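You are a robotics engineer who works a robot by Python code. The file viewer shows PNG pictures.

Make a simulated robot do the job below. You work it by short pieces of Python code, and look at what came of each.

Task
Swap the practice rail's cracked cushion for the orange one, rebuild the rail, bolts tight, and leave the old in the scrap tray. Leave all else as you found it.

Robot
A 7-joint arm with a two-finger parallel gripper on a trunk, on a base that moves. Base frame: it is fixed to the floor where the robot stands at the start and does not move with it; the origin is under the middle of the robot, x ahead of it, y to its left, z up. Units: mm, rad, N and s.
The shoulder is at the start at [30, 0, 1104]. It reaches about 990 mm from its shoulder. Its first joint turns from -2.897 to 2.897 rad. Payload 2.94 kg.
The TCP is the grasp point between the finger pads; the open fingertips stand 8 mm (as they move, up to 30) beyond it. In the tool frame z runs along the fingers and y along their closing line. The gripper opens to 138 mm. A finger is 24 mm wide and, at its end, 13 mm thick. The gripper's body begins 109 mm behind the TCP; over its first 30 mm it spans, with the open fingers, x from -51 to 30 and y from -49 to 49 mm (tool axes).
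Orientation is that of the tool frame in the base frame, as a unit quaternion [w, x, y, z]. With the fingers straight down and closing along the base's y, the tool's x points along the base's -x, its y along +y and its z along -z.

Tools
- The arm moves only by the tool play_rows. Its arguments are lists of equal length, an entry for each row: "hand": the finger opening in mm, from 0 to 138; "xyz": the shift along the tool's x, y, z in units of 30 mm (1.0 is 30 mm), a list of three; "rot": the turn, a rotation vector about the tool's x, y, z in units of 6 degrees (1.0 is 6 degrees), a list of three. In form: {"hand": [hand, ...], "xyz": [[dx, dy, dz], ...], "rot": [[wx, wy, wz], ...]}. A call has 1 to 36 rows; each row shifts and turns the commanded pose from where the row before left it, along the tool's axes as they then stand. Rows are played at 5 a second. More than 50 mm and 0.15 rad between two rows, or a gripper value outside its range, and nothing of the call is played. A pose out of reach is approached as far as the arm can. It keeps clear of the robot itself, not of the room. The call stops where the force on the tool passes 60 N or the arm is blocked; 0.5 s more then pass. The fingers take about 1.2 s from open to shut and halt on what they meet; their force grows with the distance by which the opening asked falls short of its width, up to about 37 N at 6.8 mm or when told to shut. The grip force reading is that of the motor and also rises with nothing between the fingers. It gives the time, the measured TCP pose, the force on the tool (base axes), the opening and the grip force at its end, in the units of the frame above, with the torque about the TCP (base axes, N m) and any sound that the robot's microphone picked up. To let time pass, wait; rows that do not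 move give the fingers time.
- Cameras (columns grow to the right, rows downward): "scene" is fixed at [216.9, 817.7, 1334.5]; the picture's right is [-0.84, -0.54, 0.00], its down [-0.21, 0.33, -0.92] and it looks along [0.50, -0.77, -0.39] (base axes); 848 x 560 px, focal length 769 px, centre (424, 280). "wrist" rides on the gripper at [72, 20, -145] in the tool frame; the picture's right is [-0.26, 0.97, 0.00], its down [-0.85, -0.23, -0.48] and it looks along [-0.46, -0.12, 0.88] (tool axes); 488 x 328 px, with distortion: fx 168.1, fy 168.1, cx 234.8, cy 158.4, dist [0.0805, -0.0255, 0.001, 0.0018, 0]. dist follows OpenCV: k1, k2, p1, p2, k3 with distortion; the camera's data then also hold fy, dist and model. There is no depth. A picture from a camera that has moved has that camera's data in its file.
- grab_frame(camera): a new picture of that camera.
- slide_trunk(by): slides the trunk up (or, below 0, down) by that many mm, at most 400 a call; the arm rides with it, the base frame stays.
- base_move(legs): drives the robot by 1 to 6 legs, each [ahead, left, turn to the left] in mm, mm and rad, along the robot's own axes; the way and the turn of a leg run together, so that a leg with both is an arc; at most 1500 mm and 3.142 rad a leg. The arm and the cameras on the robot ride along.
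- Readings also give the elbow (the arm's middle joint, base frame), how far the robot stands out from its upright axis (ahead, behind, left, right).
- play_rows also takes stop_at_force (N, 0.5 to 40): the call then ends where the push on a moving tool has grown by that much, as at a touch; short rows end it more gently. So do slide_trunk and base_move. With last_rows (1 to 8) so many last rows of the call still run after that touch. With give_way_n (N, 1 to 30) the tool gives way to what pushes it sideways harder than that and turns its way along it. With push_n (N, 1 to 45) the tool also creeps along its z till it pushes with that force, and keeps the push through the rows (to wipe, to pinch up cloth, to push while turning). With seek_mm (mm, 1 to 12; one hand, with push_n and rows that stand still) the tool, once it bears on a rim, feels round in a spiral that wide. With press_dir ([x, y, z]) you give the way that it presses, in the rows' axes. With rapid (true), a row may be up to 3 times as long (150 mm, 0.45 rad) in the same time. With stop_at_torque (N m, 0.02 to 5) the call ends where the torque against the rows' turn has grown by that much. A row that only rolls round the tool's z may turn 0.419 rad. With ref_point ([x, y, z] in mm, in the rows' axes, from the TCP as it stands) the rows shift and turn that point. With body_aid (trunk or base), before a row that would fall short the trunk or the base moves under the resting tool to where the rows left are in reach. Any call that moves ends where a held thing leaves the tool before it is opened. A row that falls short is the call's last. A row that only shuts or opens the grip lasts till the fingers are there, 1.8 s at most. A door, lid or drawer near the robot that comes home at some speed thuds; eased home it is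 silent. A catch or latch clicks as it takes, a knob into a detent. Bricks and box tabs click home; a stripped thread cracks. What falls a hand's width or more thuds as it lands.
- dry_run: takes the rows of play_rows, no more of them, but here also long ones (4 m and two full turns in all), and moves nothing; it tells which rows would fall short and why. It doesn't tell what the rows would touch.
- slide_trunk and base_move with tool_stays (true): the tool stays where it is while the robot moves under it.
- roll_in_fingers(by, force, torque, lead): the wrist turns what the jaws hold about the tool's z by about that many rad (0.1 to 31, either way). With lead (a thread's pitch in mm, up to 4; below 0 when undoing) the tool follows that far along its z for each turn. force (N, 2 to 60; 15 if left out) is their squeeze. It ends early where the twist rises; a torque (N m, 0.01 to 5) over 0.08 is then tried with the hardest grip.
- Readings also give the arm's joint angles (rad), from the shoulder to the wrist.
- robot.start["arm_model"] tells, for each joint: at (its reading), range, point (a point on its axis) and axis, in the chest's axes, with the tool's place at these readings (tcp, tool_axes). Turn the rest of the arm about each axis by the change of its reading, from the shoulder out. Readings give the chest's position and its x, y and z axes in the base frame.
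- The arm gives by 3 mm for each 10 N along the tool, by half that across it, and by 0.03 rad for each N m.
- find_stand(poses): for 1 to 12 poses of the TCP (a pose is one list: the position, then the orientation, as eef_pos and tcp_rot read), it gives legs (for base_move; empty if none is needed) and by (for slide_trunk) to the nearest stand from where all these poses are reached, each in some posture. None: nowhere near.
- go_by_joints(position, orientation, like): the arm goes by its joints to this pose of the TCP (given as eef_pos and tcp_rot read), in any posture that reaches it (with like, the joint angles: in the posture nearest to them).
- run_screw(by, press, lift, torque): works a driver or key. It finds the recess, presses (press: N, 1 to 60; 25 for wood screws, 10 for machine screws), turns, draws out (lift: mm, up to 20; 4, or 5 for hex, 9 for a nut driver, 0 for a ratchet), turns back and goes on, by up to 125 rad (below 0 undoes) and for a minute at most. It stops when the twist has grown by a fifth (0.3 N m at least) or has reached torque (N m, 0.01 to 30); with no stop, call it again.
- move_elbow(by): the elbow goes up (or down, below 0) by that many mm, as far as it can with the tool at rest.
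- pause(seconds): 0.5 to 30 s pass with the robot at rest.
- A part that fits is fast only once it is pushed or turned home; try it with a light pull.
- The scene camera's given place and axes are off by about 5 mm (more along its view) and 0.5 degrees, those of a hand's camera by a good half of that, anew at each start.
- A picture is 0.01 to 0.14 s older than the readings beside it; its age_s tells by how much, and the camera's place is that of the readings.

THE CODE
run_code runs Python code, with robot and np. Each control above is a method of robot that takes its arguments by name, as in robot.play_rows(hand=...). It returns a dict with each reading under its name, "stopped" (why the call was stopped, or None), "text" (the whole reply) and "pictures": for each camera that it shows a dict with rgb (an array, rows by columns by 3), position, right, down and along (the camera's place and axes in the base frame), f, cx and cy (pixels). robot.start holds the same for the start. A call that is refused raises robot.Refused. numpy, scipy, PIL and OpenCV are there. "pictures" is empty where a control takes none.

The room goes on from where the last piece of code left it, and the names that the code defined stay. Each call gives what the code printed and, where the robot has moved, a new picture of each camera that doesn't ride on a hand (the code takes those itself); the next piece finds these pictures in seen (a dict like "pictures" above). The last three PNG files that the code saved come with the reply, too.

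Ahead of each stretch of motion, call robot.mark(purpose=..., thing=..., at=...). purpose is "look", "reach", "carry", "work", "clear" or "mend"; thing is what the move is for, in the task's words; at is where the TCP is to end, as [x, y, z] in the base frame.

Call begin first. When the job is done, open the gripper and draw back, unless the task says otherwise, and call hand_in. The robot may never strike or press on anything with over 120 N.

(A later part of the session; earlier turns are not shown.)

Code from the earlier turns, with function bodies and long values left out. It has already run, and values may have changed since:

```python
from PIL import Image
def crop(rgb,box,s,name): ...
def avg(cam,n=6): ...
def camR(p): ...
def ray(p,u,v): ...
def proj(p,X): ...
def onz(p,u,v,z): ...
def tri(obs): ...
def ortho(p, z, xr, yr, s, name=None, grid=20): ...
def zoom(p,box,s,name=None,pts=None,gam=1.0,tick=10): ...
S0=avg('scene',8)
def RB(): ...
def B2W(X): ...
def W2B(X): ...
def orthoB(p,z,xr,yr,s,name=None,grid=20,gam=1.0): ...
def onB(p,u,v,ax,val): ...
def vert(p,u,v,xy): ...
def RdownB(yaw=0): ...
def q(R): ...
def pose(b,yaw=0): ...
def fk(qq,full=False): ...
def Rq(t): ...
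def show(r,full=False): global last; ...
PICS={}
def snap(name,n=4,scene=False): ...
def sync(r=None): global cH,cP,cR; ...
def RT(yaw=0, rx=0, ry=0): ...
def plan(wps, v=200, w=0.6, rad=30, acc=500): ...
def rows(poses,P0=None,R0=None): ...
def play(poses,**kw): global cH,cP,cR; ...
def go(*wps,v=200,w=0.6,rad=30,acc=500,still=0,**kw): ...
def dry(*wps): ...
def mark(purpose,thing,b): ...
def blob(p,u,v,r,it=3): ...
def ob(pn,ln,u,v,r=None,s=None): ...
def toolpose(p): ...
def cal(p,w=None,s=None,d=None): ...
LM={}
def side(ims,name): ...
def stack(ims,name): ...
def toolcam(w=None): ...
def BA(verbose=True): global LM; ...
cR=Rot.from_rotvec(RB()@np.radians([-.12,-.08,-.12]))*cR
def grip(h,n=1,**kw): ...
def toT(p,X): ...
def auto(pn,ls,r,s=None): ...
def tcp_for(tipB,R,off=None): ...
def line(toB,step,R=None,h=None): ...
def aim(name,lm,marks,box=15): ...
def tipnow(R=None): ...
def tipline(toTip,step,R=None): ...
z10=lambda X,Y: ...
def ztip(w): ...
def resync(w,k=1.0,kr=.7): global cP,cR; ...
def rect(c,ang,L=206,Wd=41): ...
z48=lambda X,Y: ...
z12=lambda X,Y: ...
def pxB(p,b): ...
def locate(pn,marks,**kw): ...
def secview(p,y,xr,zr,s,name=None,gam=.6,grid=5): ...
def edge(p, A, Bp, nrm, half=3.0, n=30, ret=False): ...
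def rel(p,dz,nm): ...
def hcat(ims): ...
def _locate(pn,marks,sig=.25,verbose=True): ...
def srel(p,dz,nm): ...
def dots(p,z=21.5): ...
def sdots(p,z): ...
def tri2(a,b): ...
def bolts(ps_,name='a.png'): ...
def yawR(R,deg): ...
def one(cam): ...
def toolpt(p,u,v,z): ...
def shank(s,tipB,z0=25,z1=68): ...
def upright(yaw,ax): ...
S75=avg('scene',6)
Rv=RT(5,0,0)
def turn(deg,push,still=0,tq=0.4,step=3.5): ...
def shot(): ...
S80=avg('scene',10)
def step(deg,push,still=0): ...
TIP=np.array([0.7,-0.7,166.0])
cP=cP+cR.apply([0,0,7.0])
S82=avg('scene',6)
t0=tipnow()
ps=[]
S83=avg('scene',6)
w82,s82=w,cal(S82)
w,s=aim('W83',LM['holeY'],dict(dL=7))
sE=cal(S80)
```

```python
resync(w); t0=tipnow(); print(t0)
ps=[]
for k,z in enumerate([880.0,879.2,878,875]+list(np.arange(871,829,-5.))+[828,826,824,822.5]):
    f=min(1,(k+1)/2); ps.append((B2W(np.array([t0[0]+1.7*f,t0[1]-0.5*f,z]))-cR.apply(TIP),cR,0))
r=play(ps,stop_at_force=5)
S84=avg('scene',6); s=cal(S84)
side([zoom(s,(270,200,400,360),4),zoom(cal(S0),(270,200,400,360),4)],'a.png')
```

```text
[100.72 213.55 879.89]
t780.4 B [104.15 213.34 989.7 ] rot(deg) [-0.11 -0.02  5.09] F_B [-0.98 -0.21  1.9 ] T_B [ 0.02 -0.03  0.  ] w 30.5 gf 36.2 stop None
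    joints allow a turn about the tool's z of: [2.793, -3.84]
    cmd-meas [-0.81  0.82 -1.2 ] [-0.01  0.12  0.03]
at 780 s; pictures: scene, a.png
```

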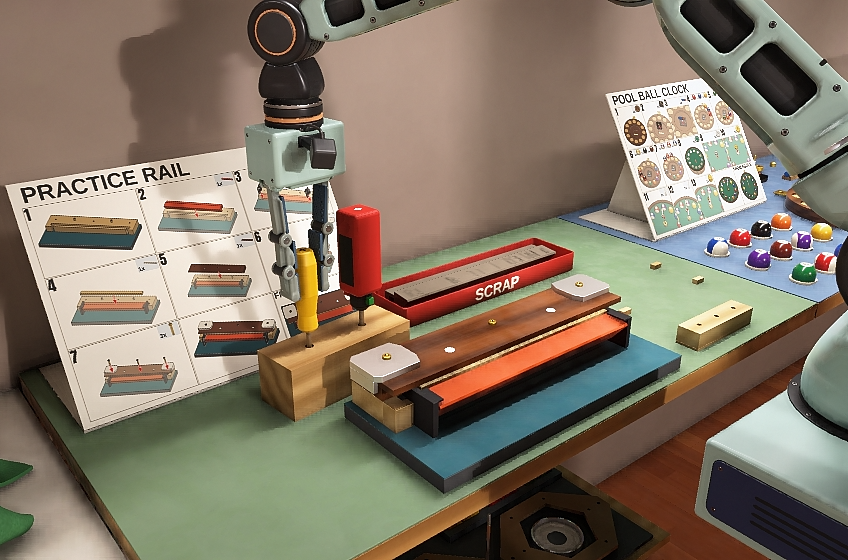

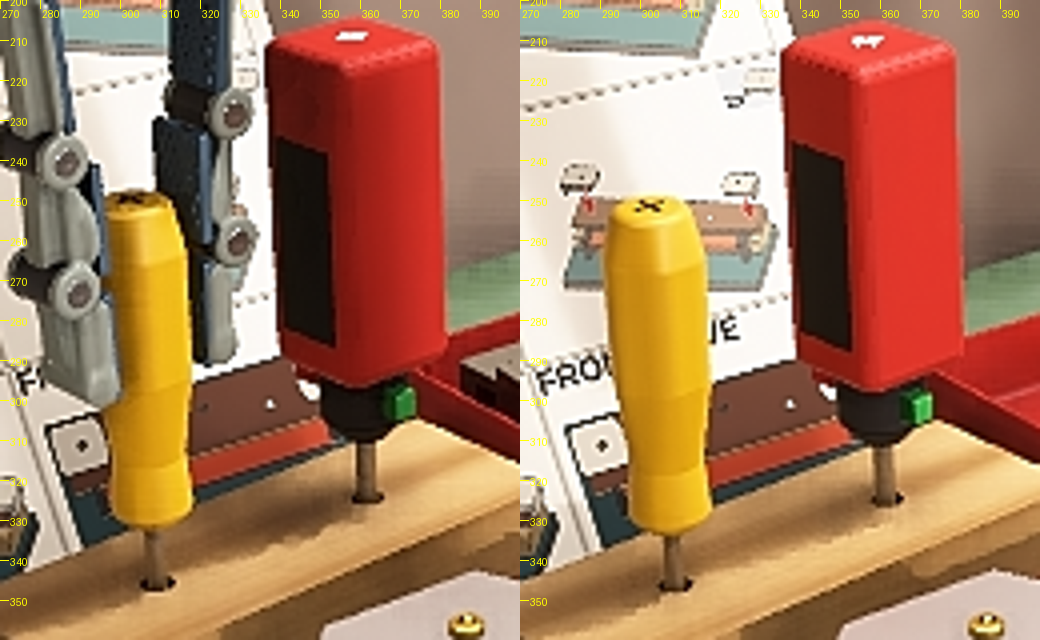

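```python
p0=W2B(cP); mark('clear','hand driver',[-90,120,1130])
r=grip(50,1)
r=go(([p0[0],p0[1],1100],cR,50),([-90,120,1130],RT(0,0,0),90),v=200,rad=25)
S85=avg('scene',10); s=cal(S85); W=snap('W85',8)
stack([zoom(cal(S0),(240,190,760,500),2.6,tick=0),zoom(s,(240,190,760,500),2.6,tick=0)],'a.png')
zoom(PICS['W85'],(0,0,488,328),2.6,'b.png',tick=0)
d=np.abs(S85['rgb'].astype(float)-S0['rgb'].astype(float)).max(2)
Image.fromarray(np.clip(d*3,0,255).astype(np.uint8)).resize((1272,840)).save('c.png')
```

```text
t781.5 B [104.09 213.21 989.8 ] rot(deg) [0.   0.   5.09] F_B [0.36 0.85 0.  ] T_B [ 0.    0.03 -0.04] w 49.5 gf 0.1 stop None
    mean force: [-0.14, 0.38, 0.39]
    joints allow a turn about the tool's z of: [2.793, -3.84]
    cmd-meas [-0.75  0.95 -1.3 ] [-0.12  0.1   0.03]
t784.6 B [ -88.6   119.15 1128.2 ] rot(deg) [-0.24  0.08  0.23] F_B [1.65 0.43 0.7 ] T_B [ 0.    0.02 -0.01] w 89.4 gf 0.1 stop None
    joints allow a turn about the tool's z of: [2.443, -3.491]
    cmd-meas [-1.4   0.85  1.8 ] [ 0.24 -0.08 -0.23]
at 785 s; pictures: scene, a.png, b.png, c.png
```

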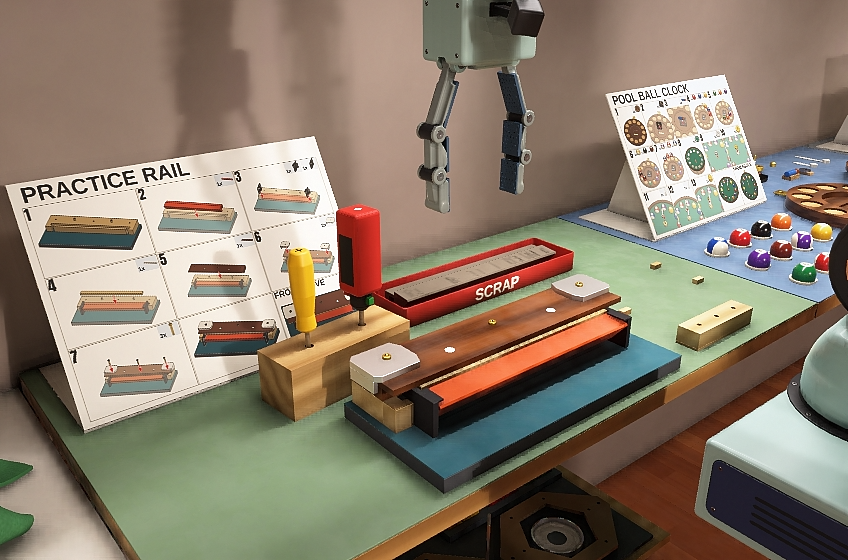

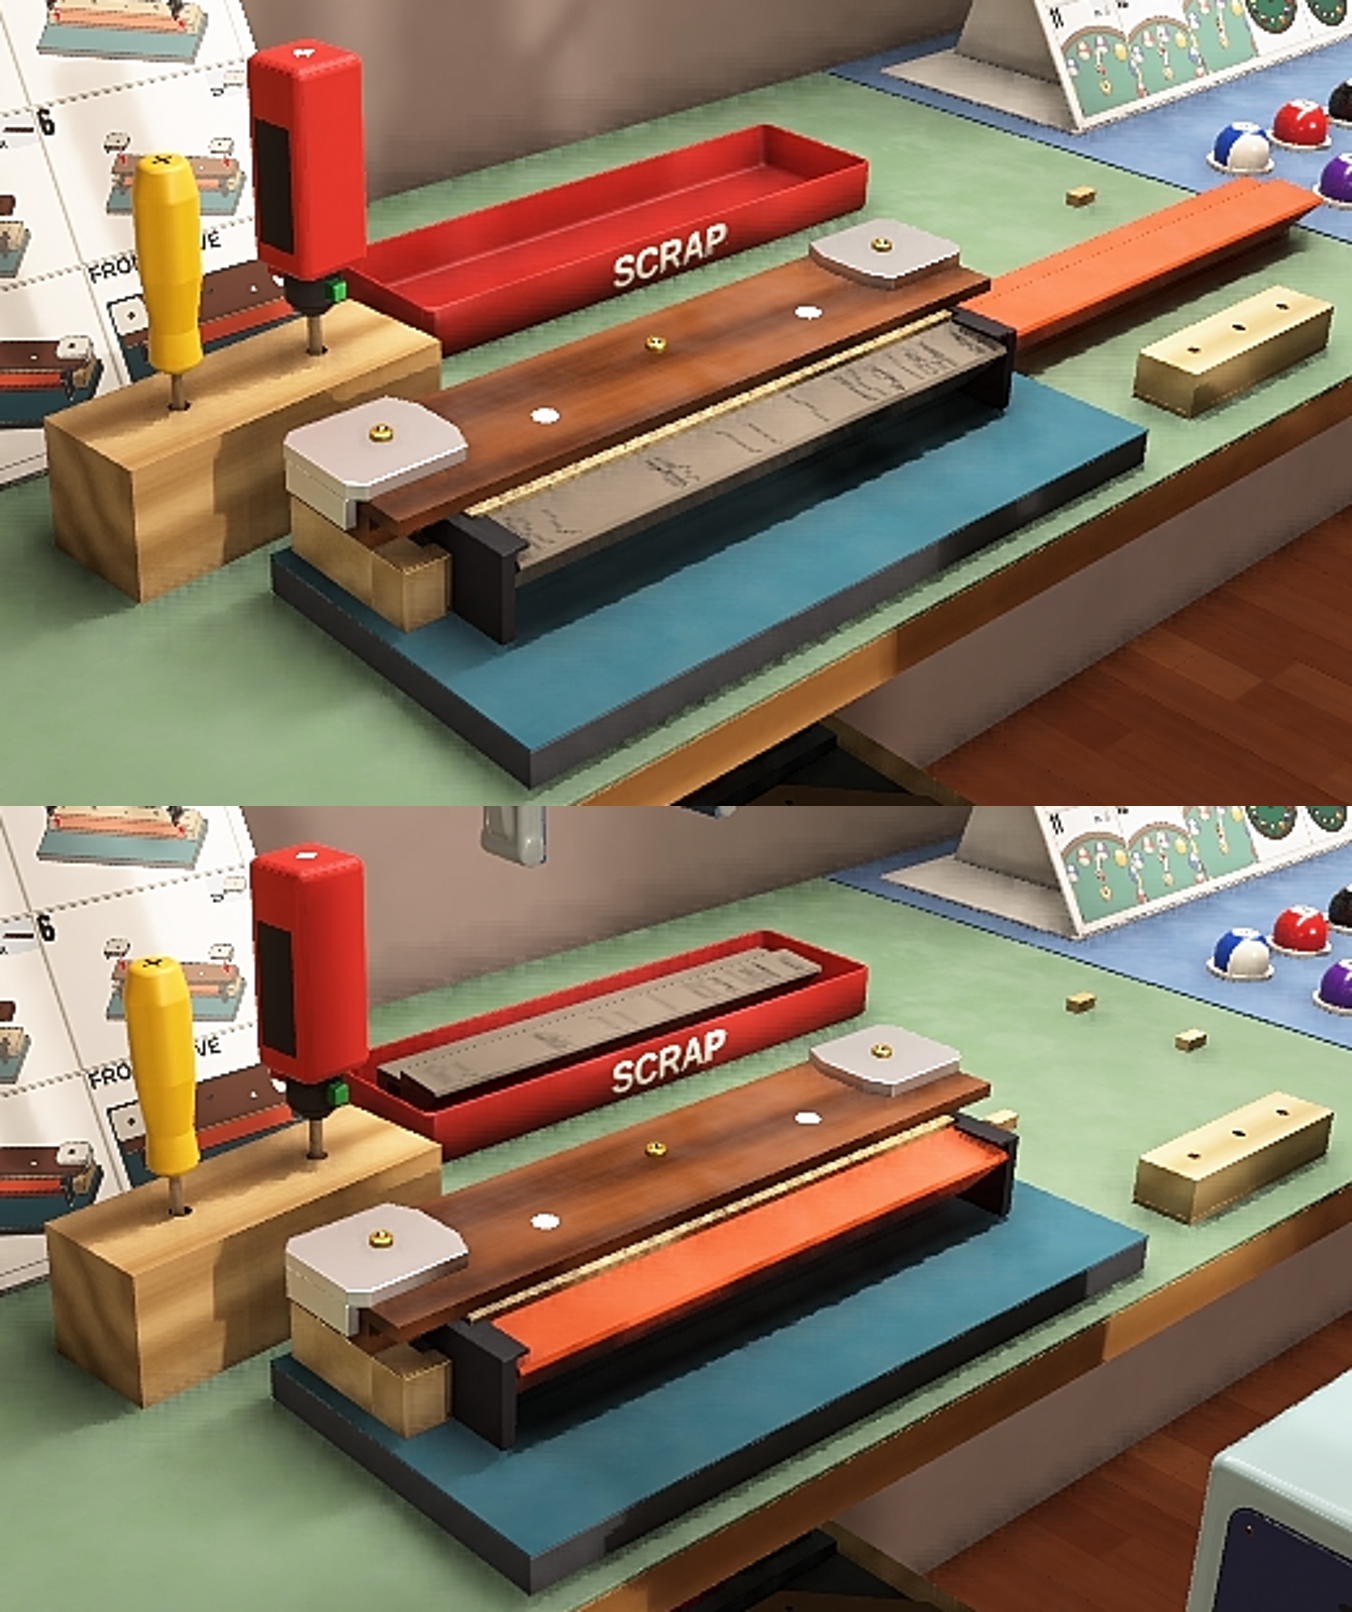

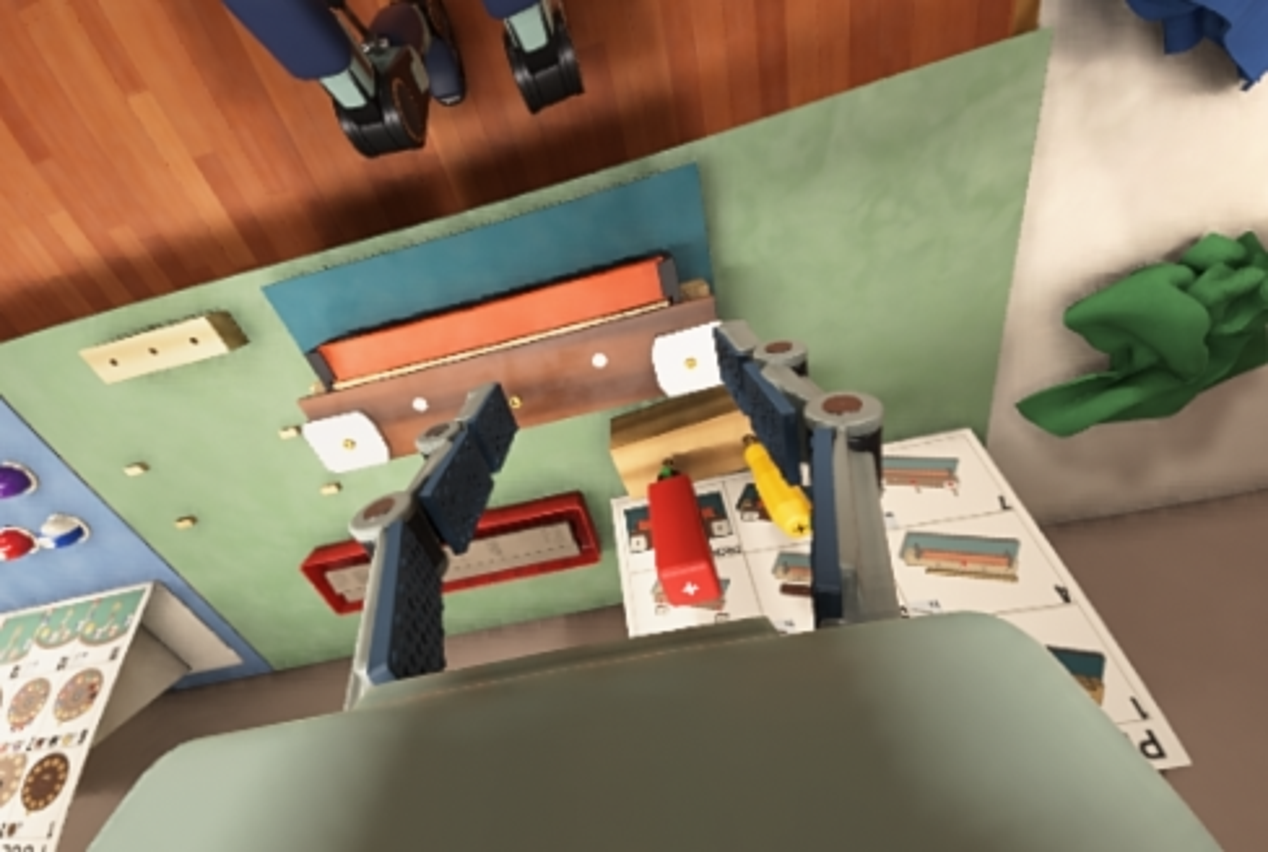

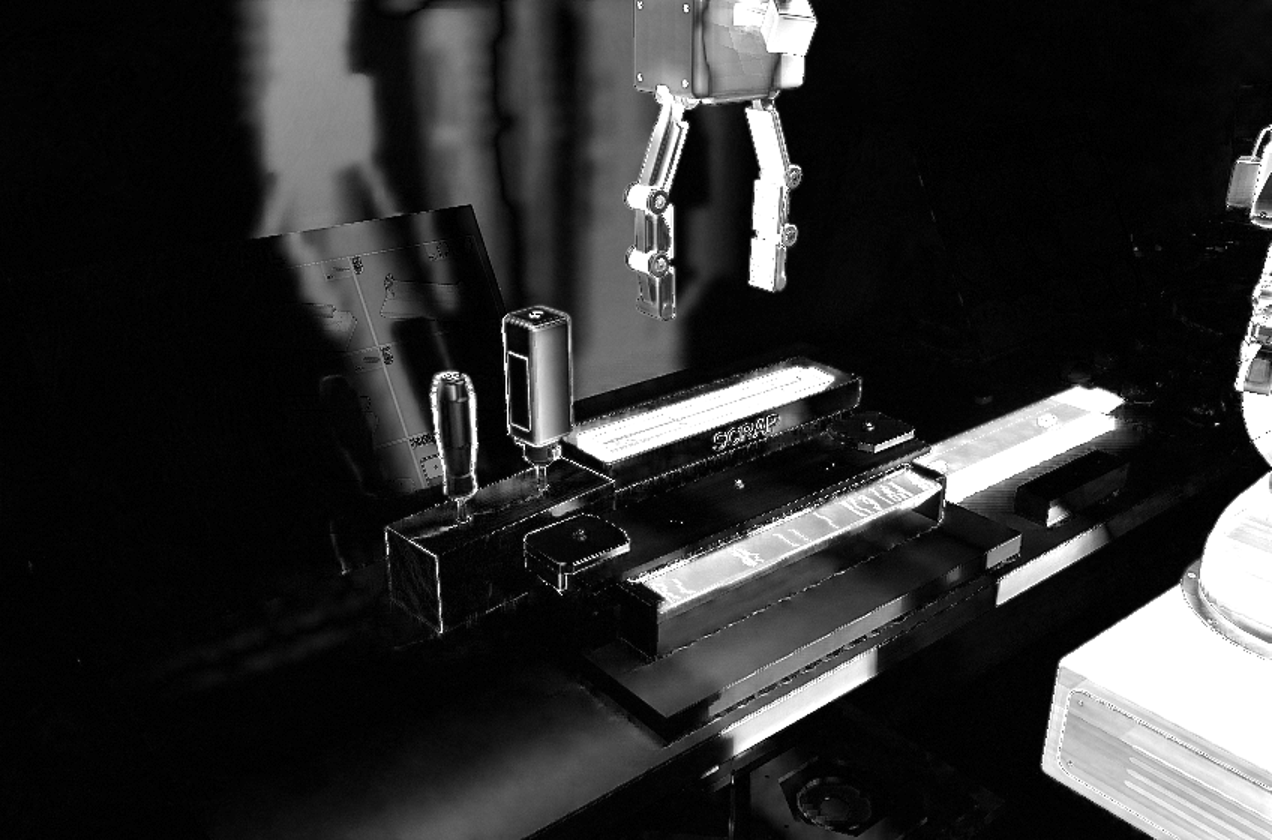

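```python
A=cal(S0)
stack([hcat([zoom(p,(340,335,450,445),6,tick=0),zoom(p,(540,262,650,372),6,tick=0)]) for p in (A,s)],'a.png')
stack([hcat([orthoB(p,899,(-50,50),(120,220),6,grid=20),orthoB(p,899,(-50,50),(-220,-120),6,grid=20)]) for p in (A,s)],'b.png')
```

```text
at 785 s; pictures: a.png, b.png
```

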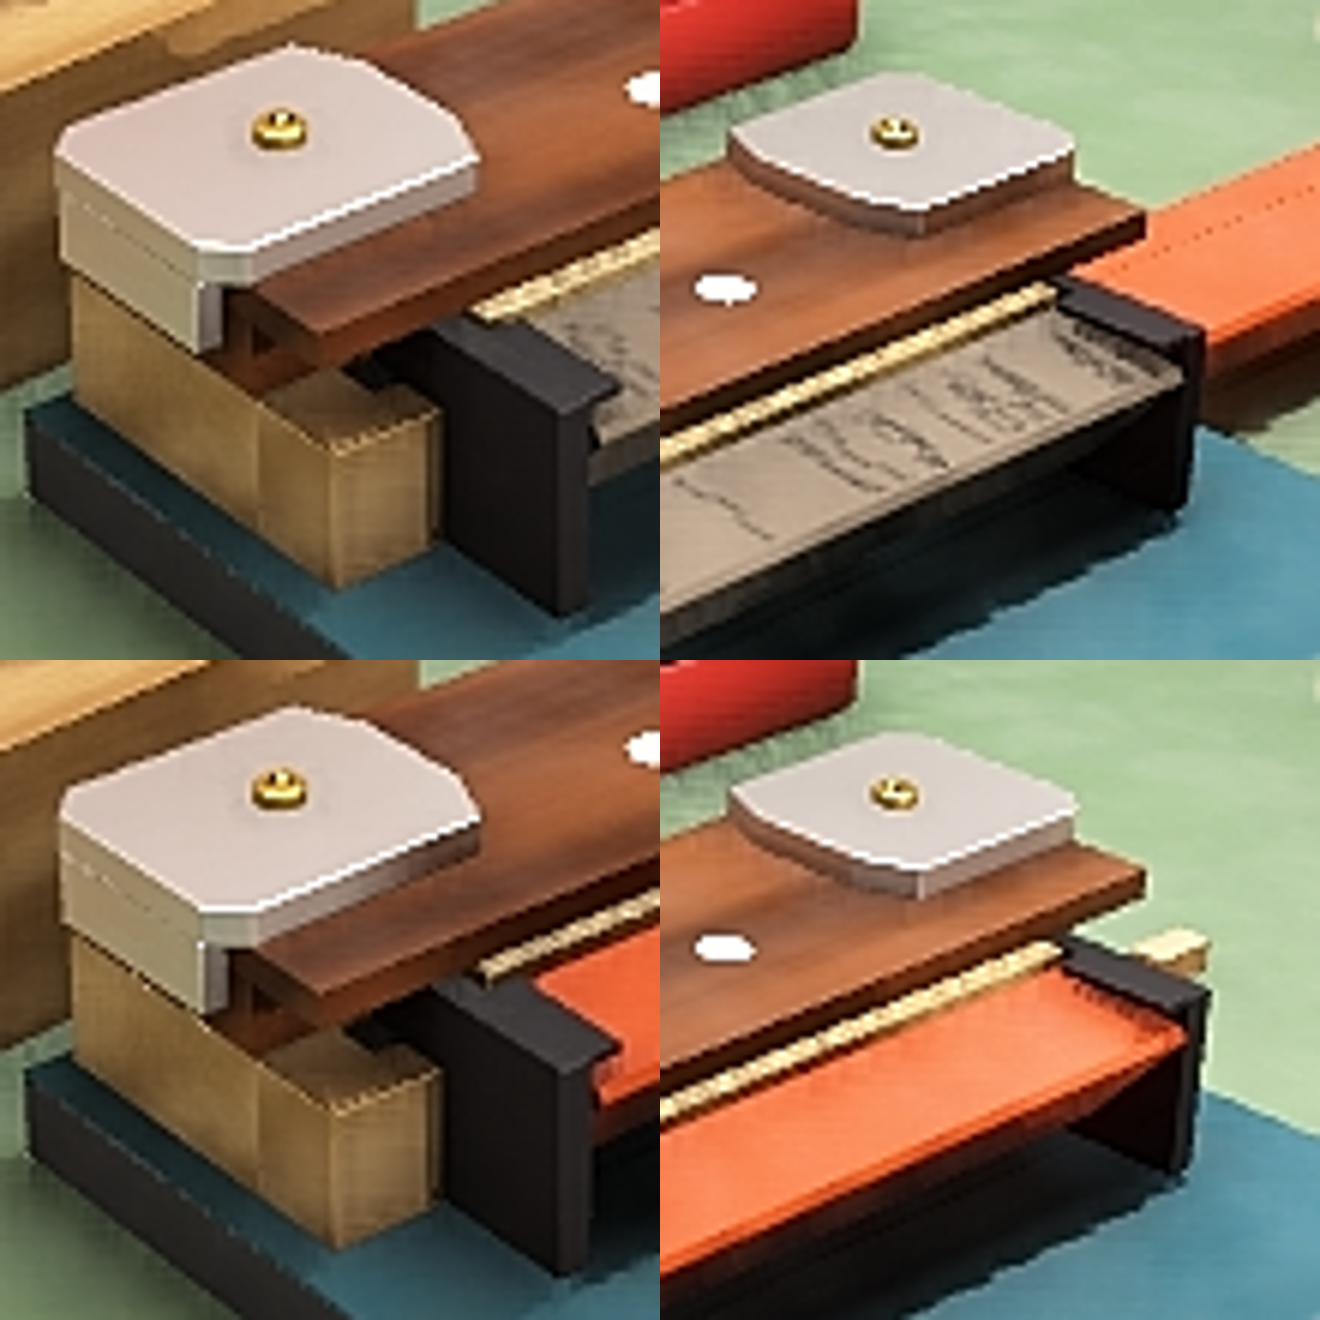

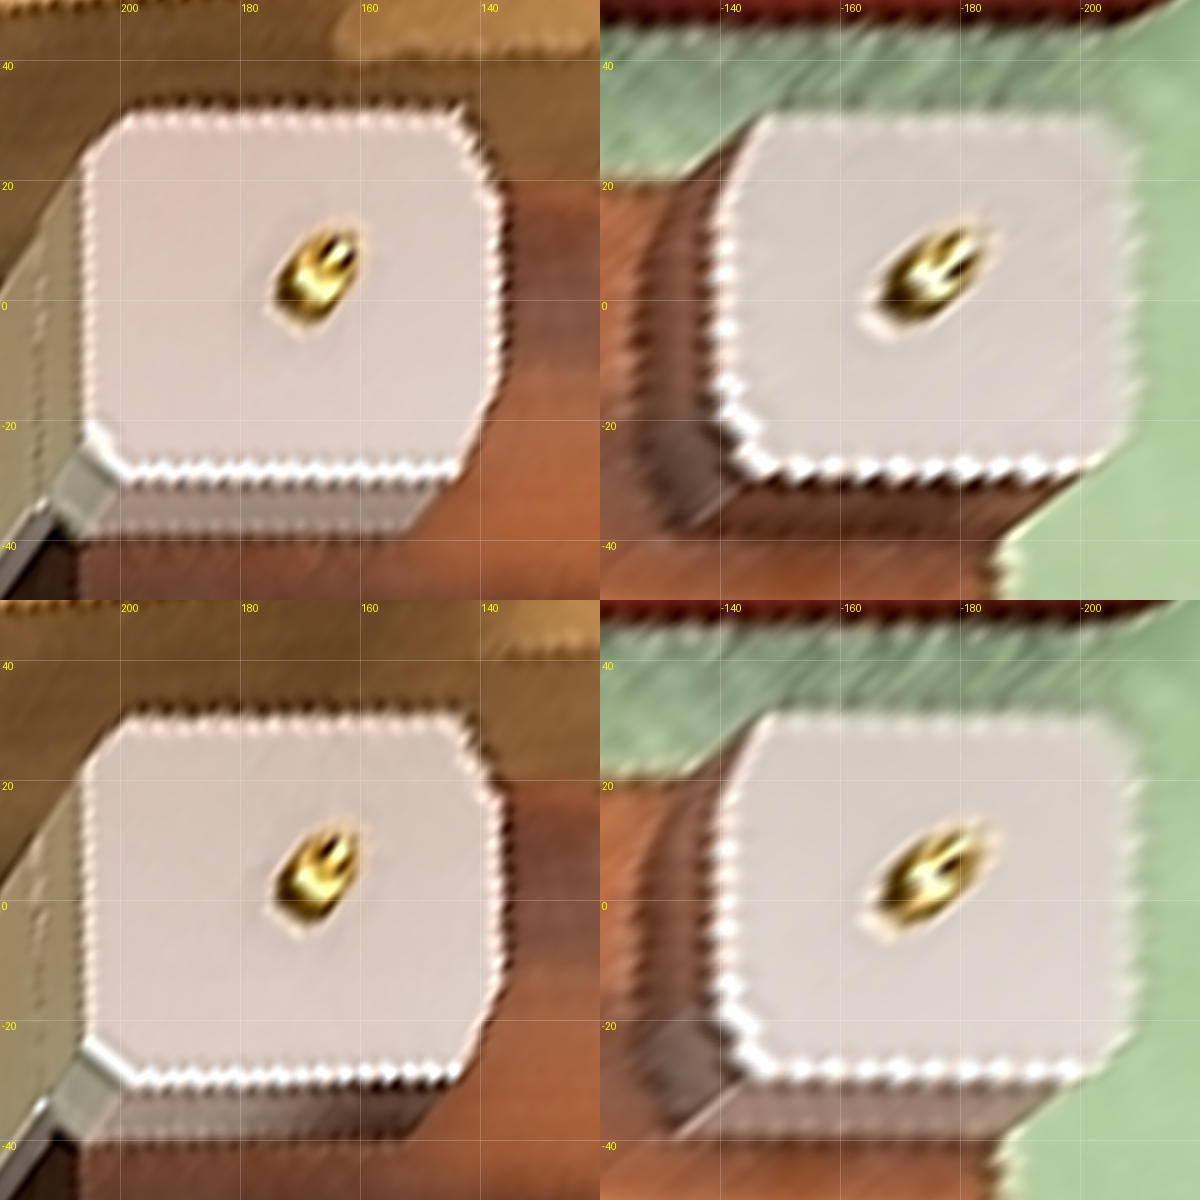

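Request:
hand_in()

```text
Handed in.
```

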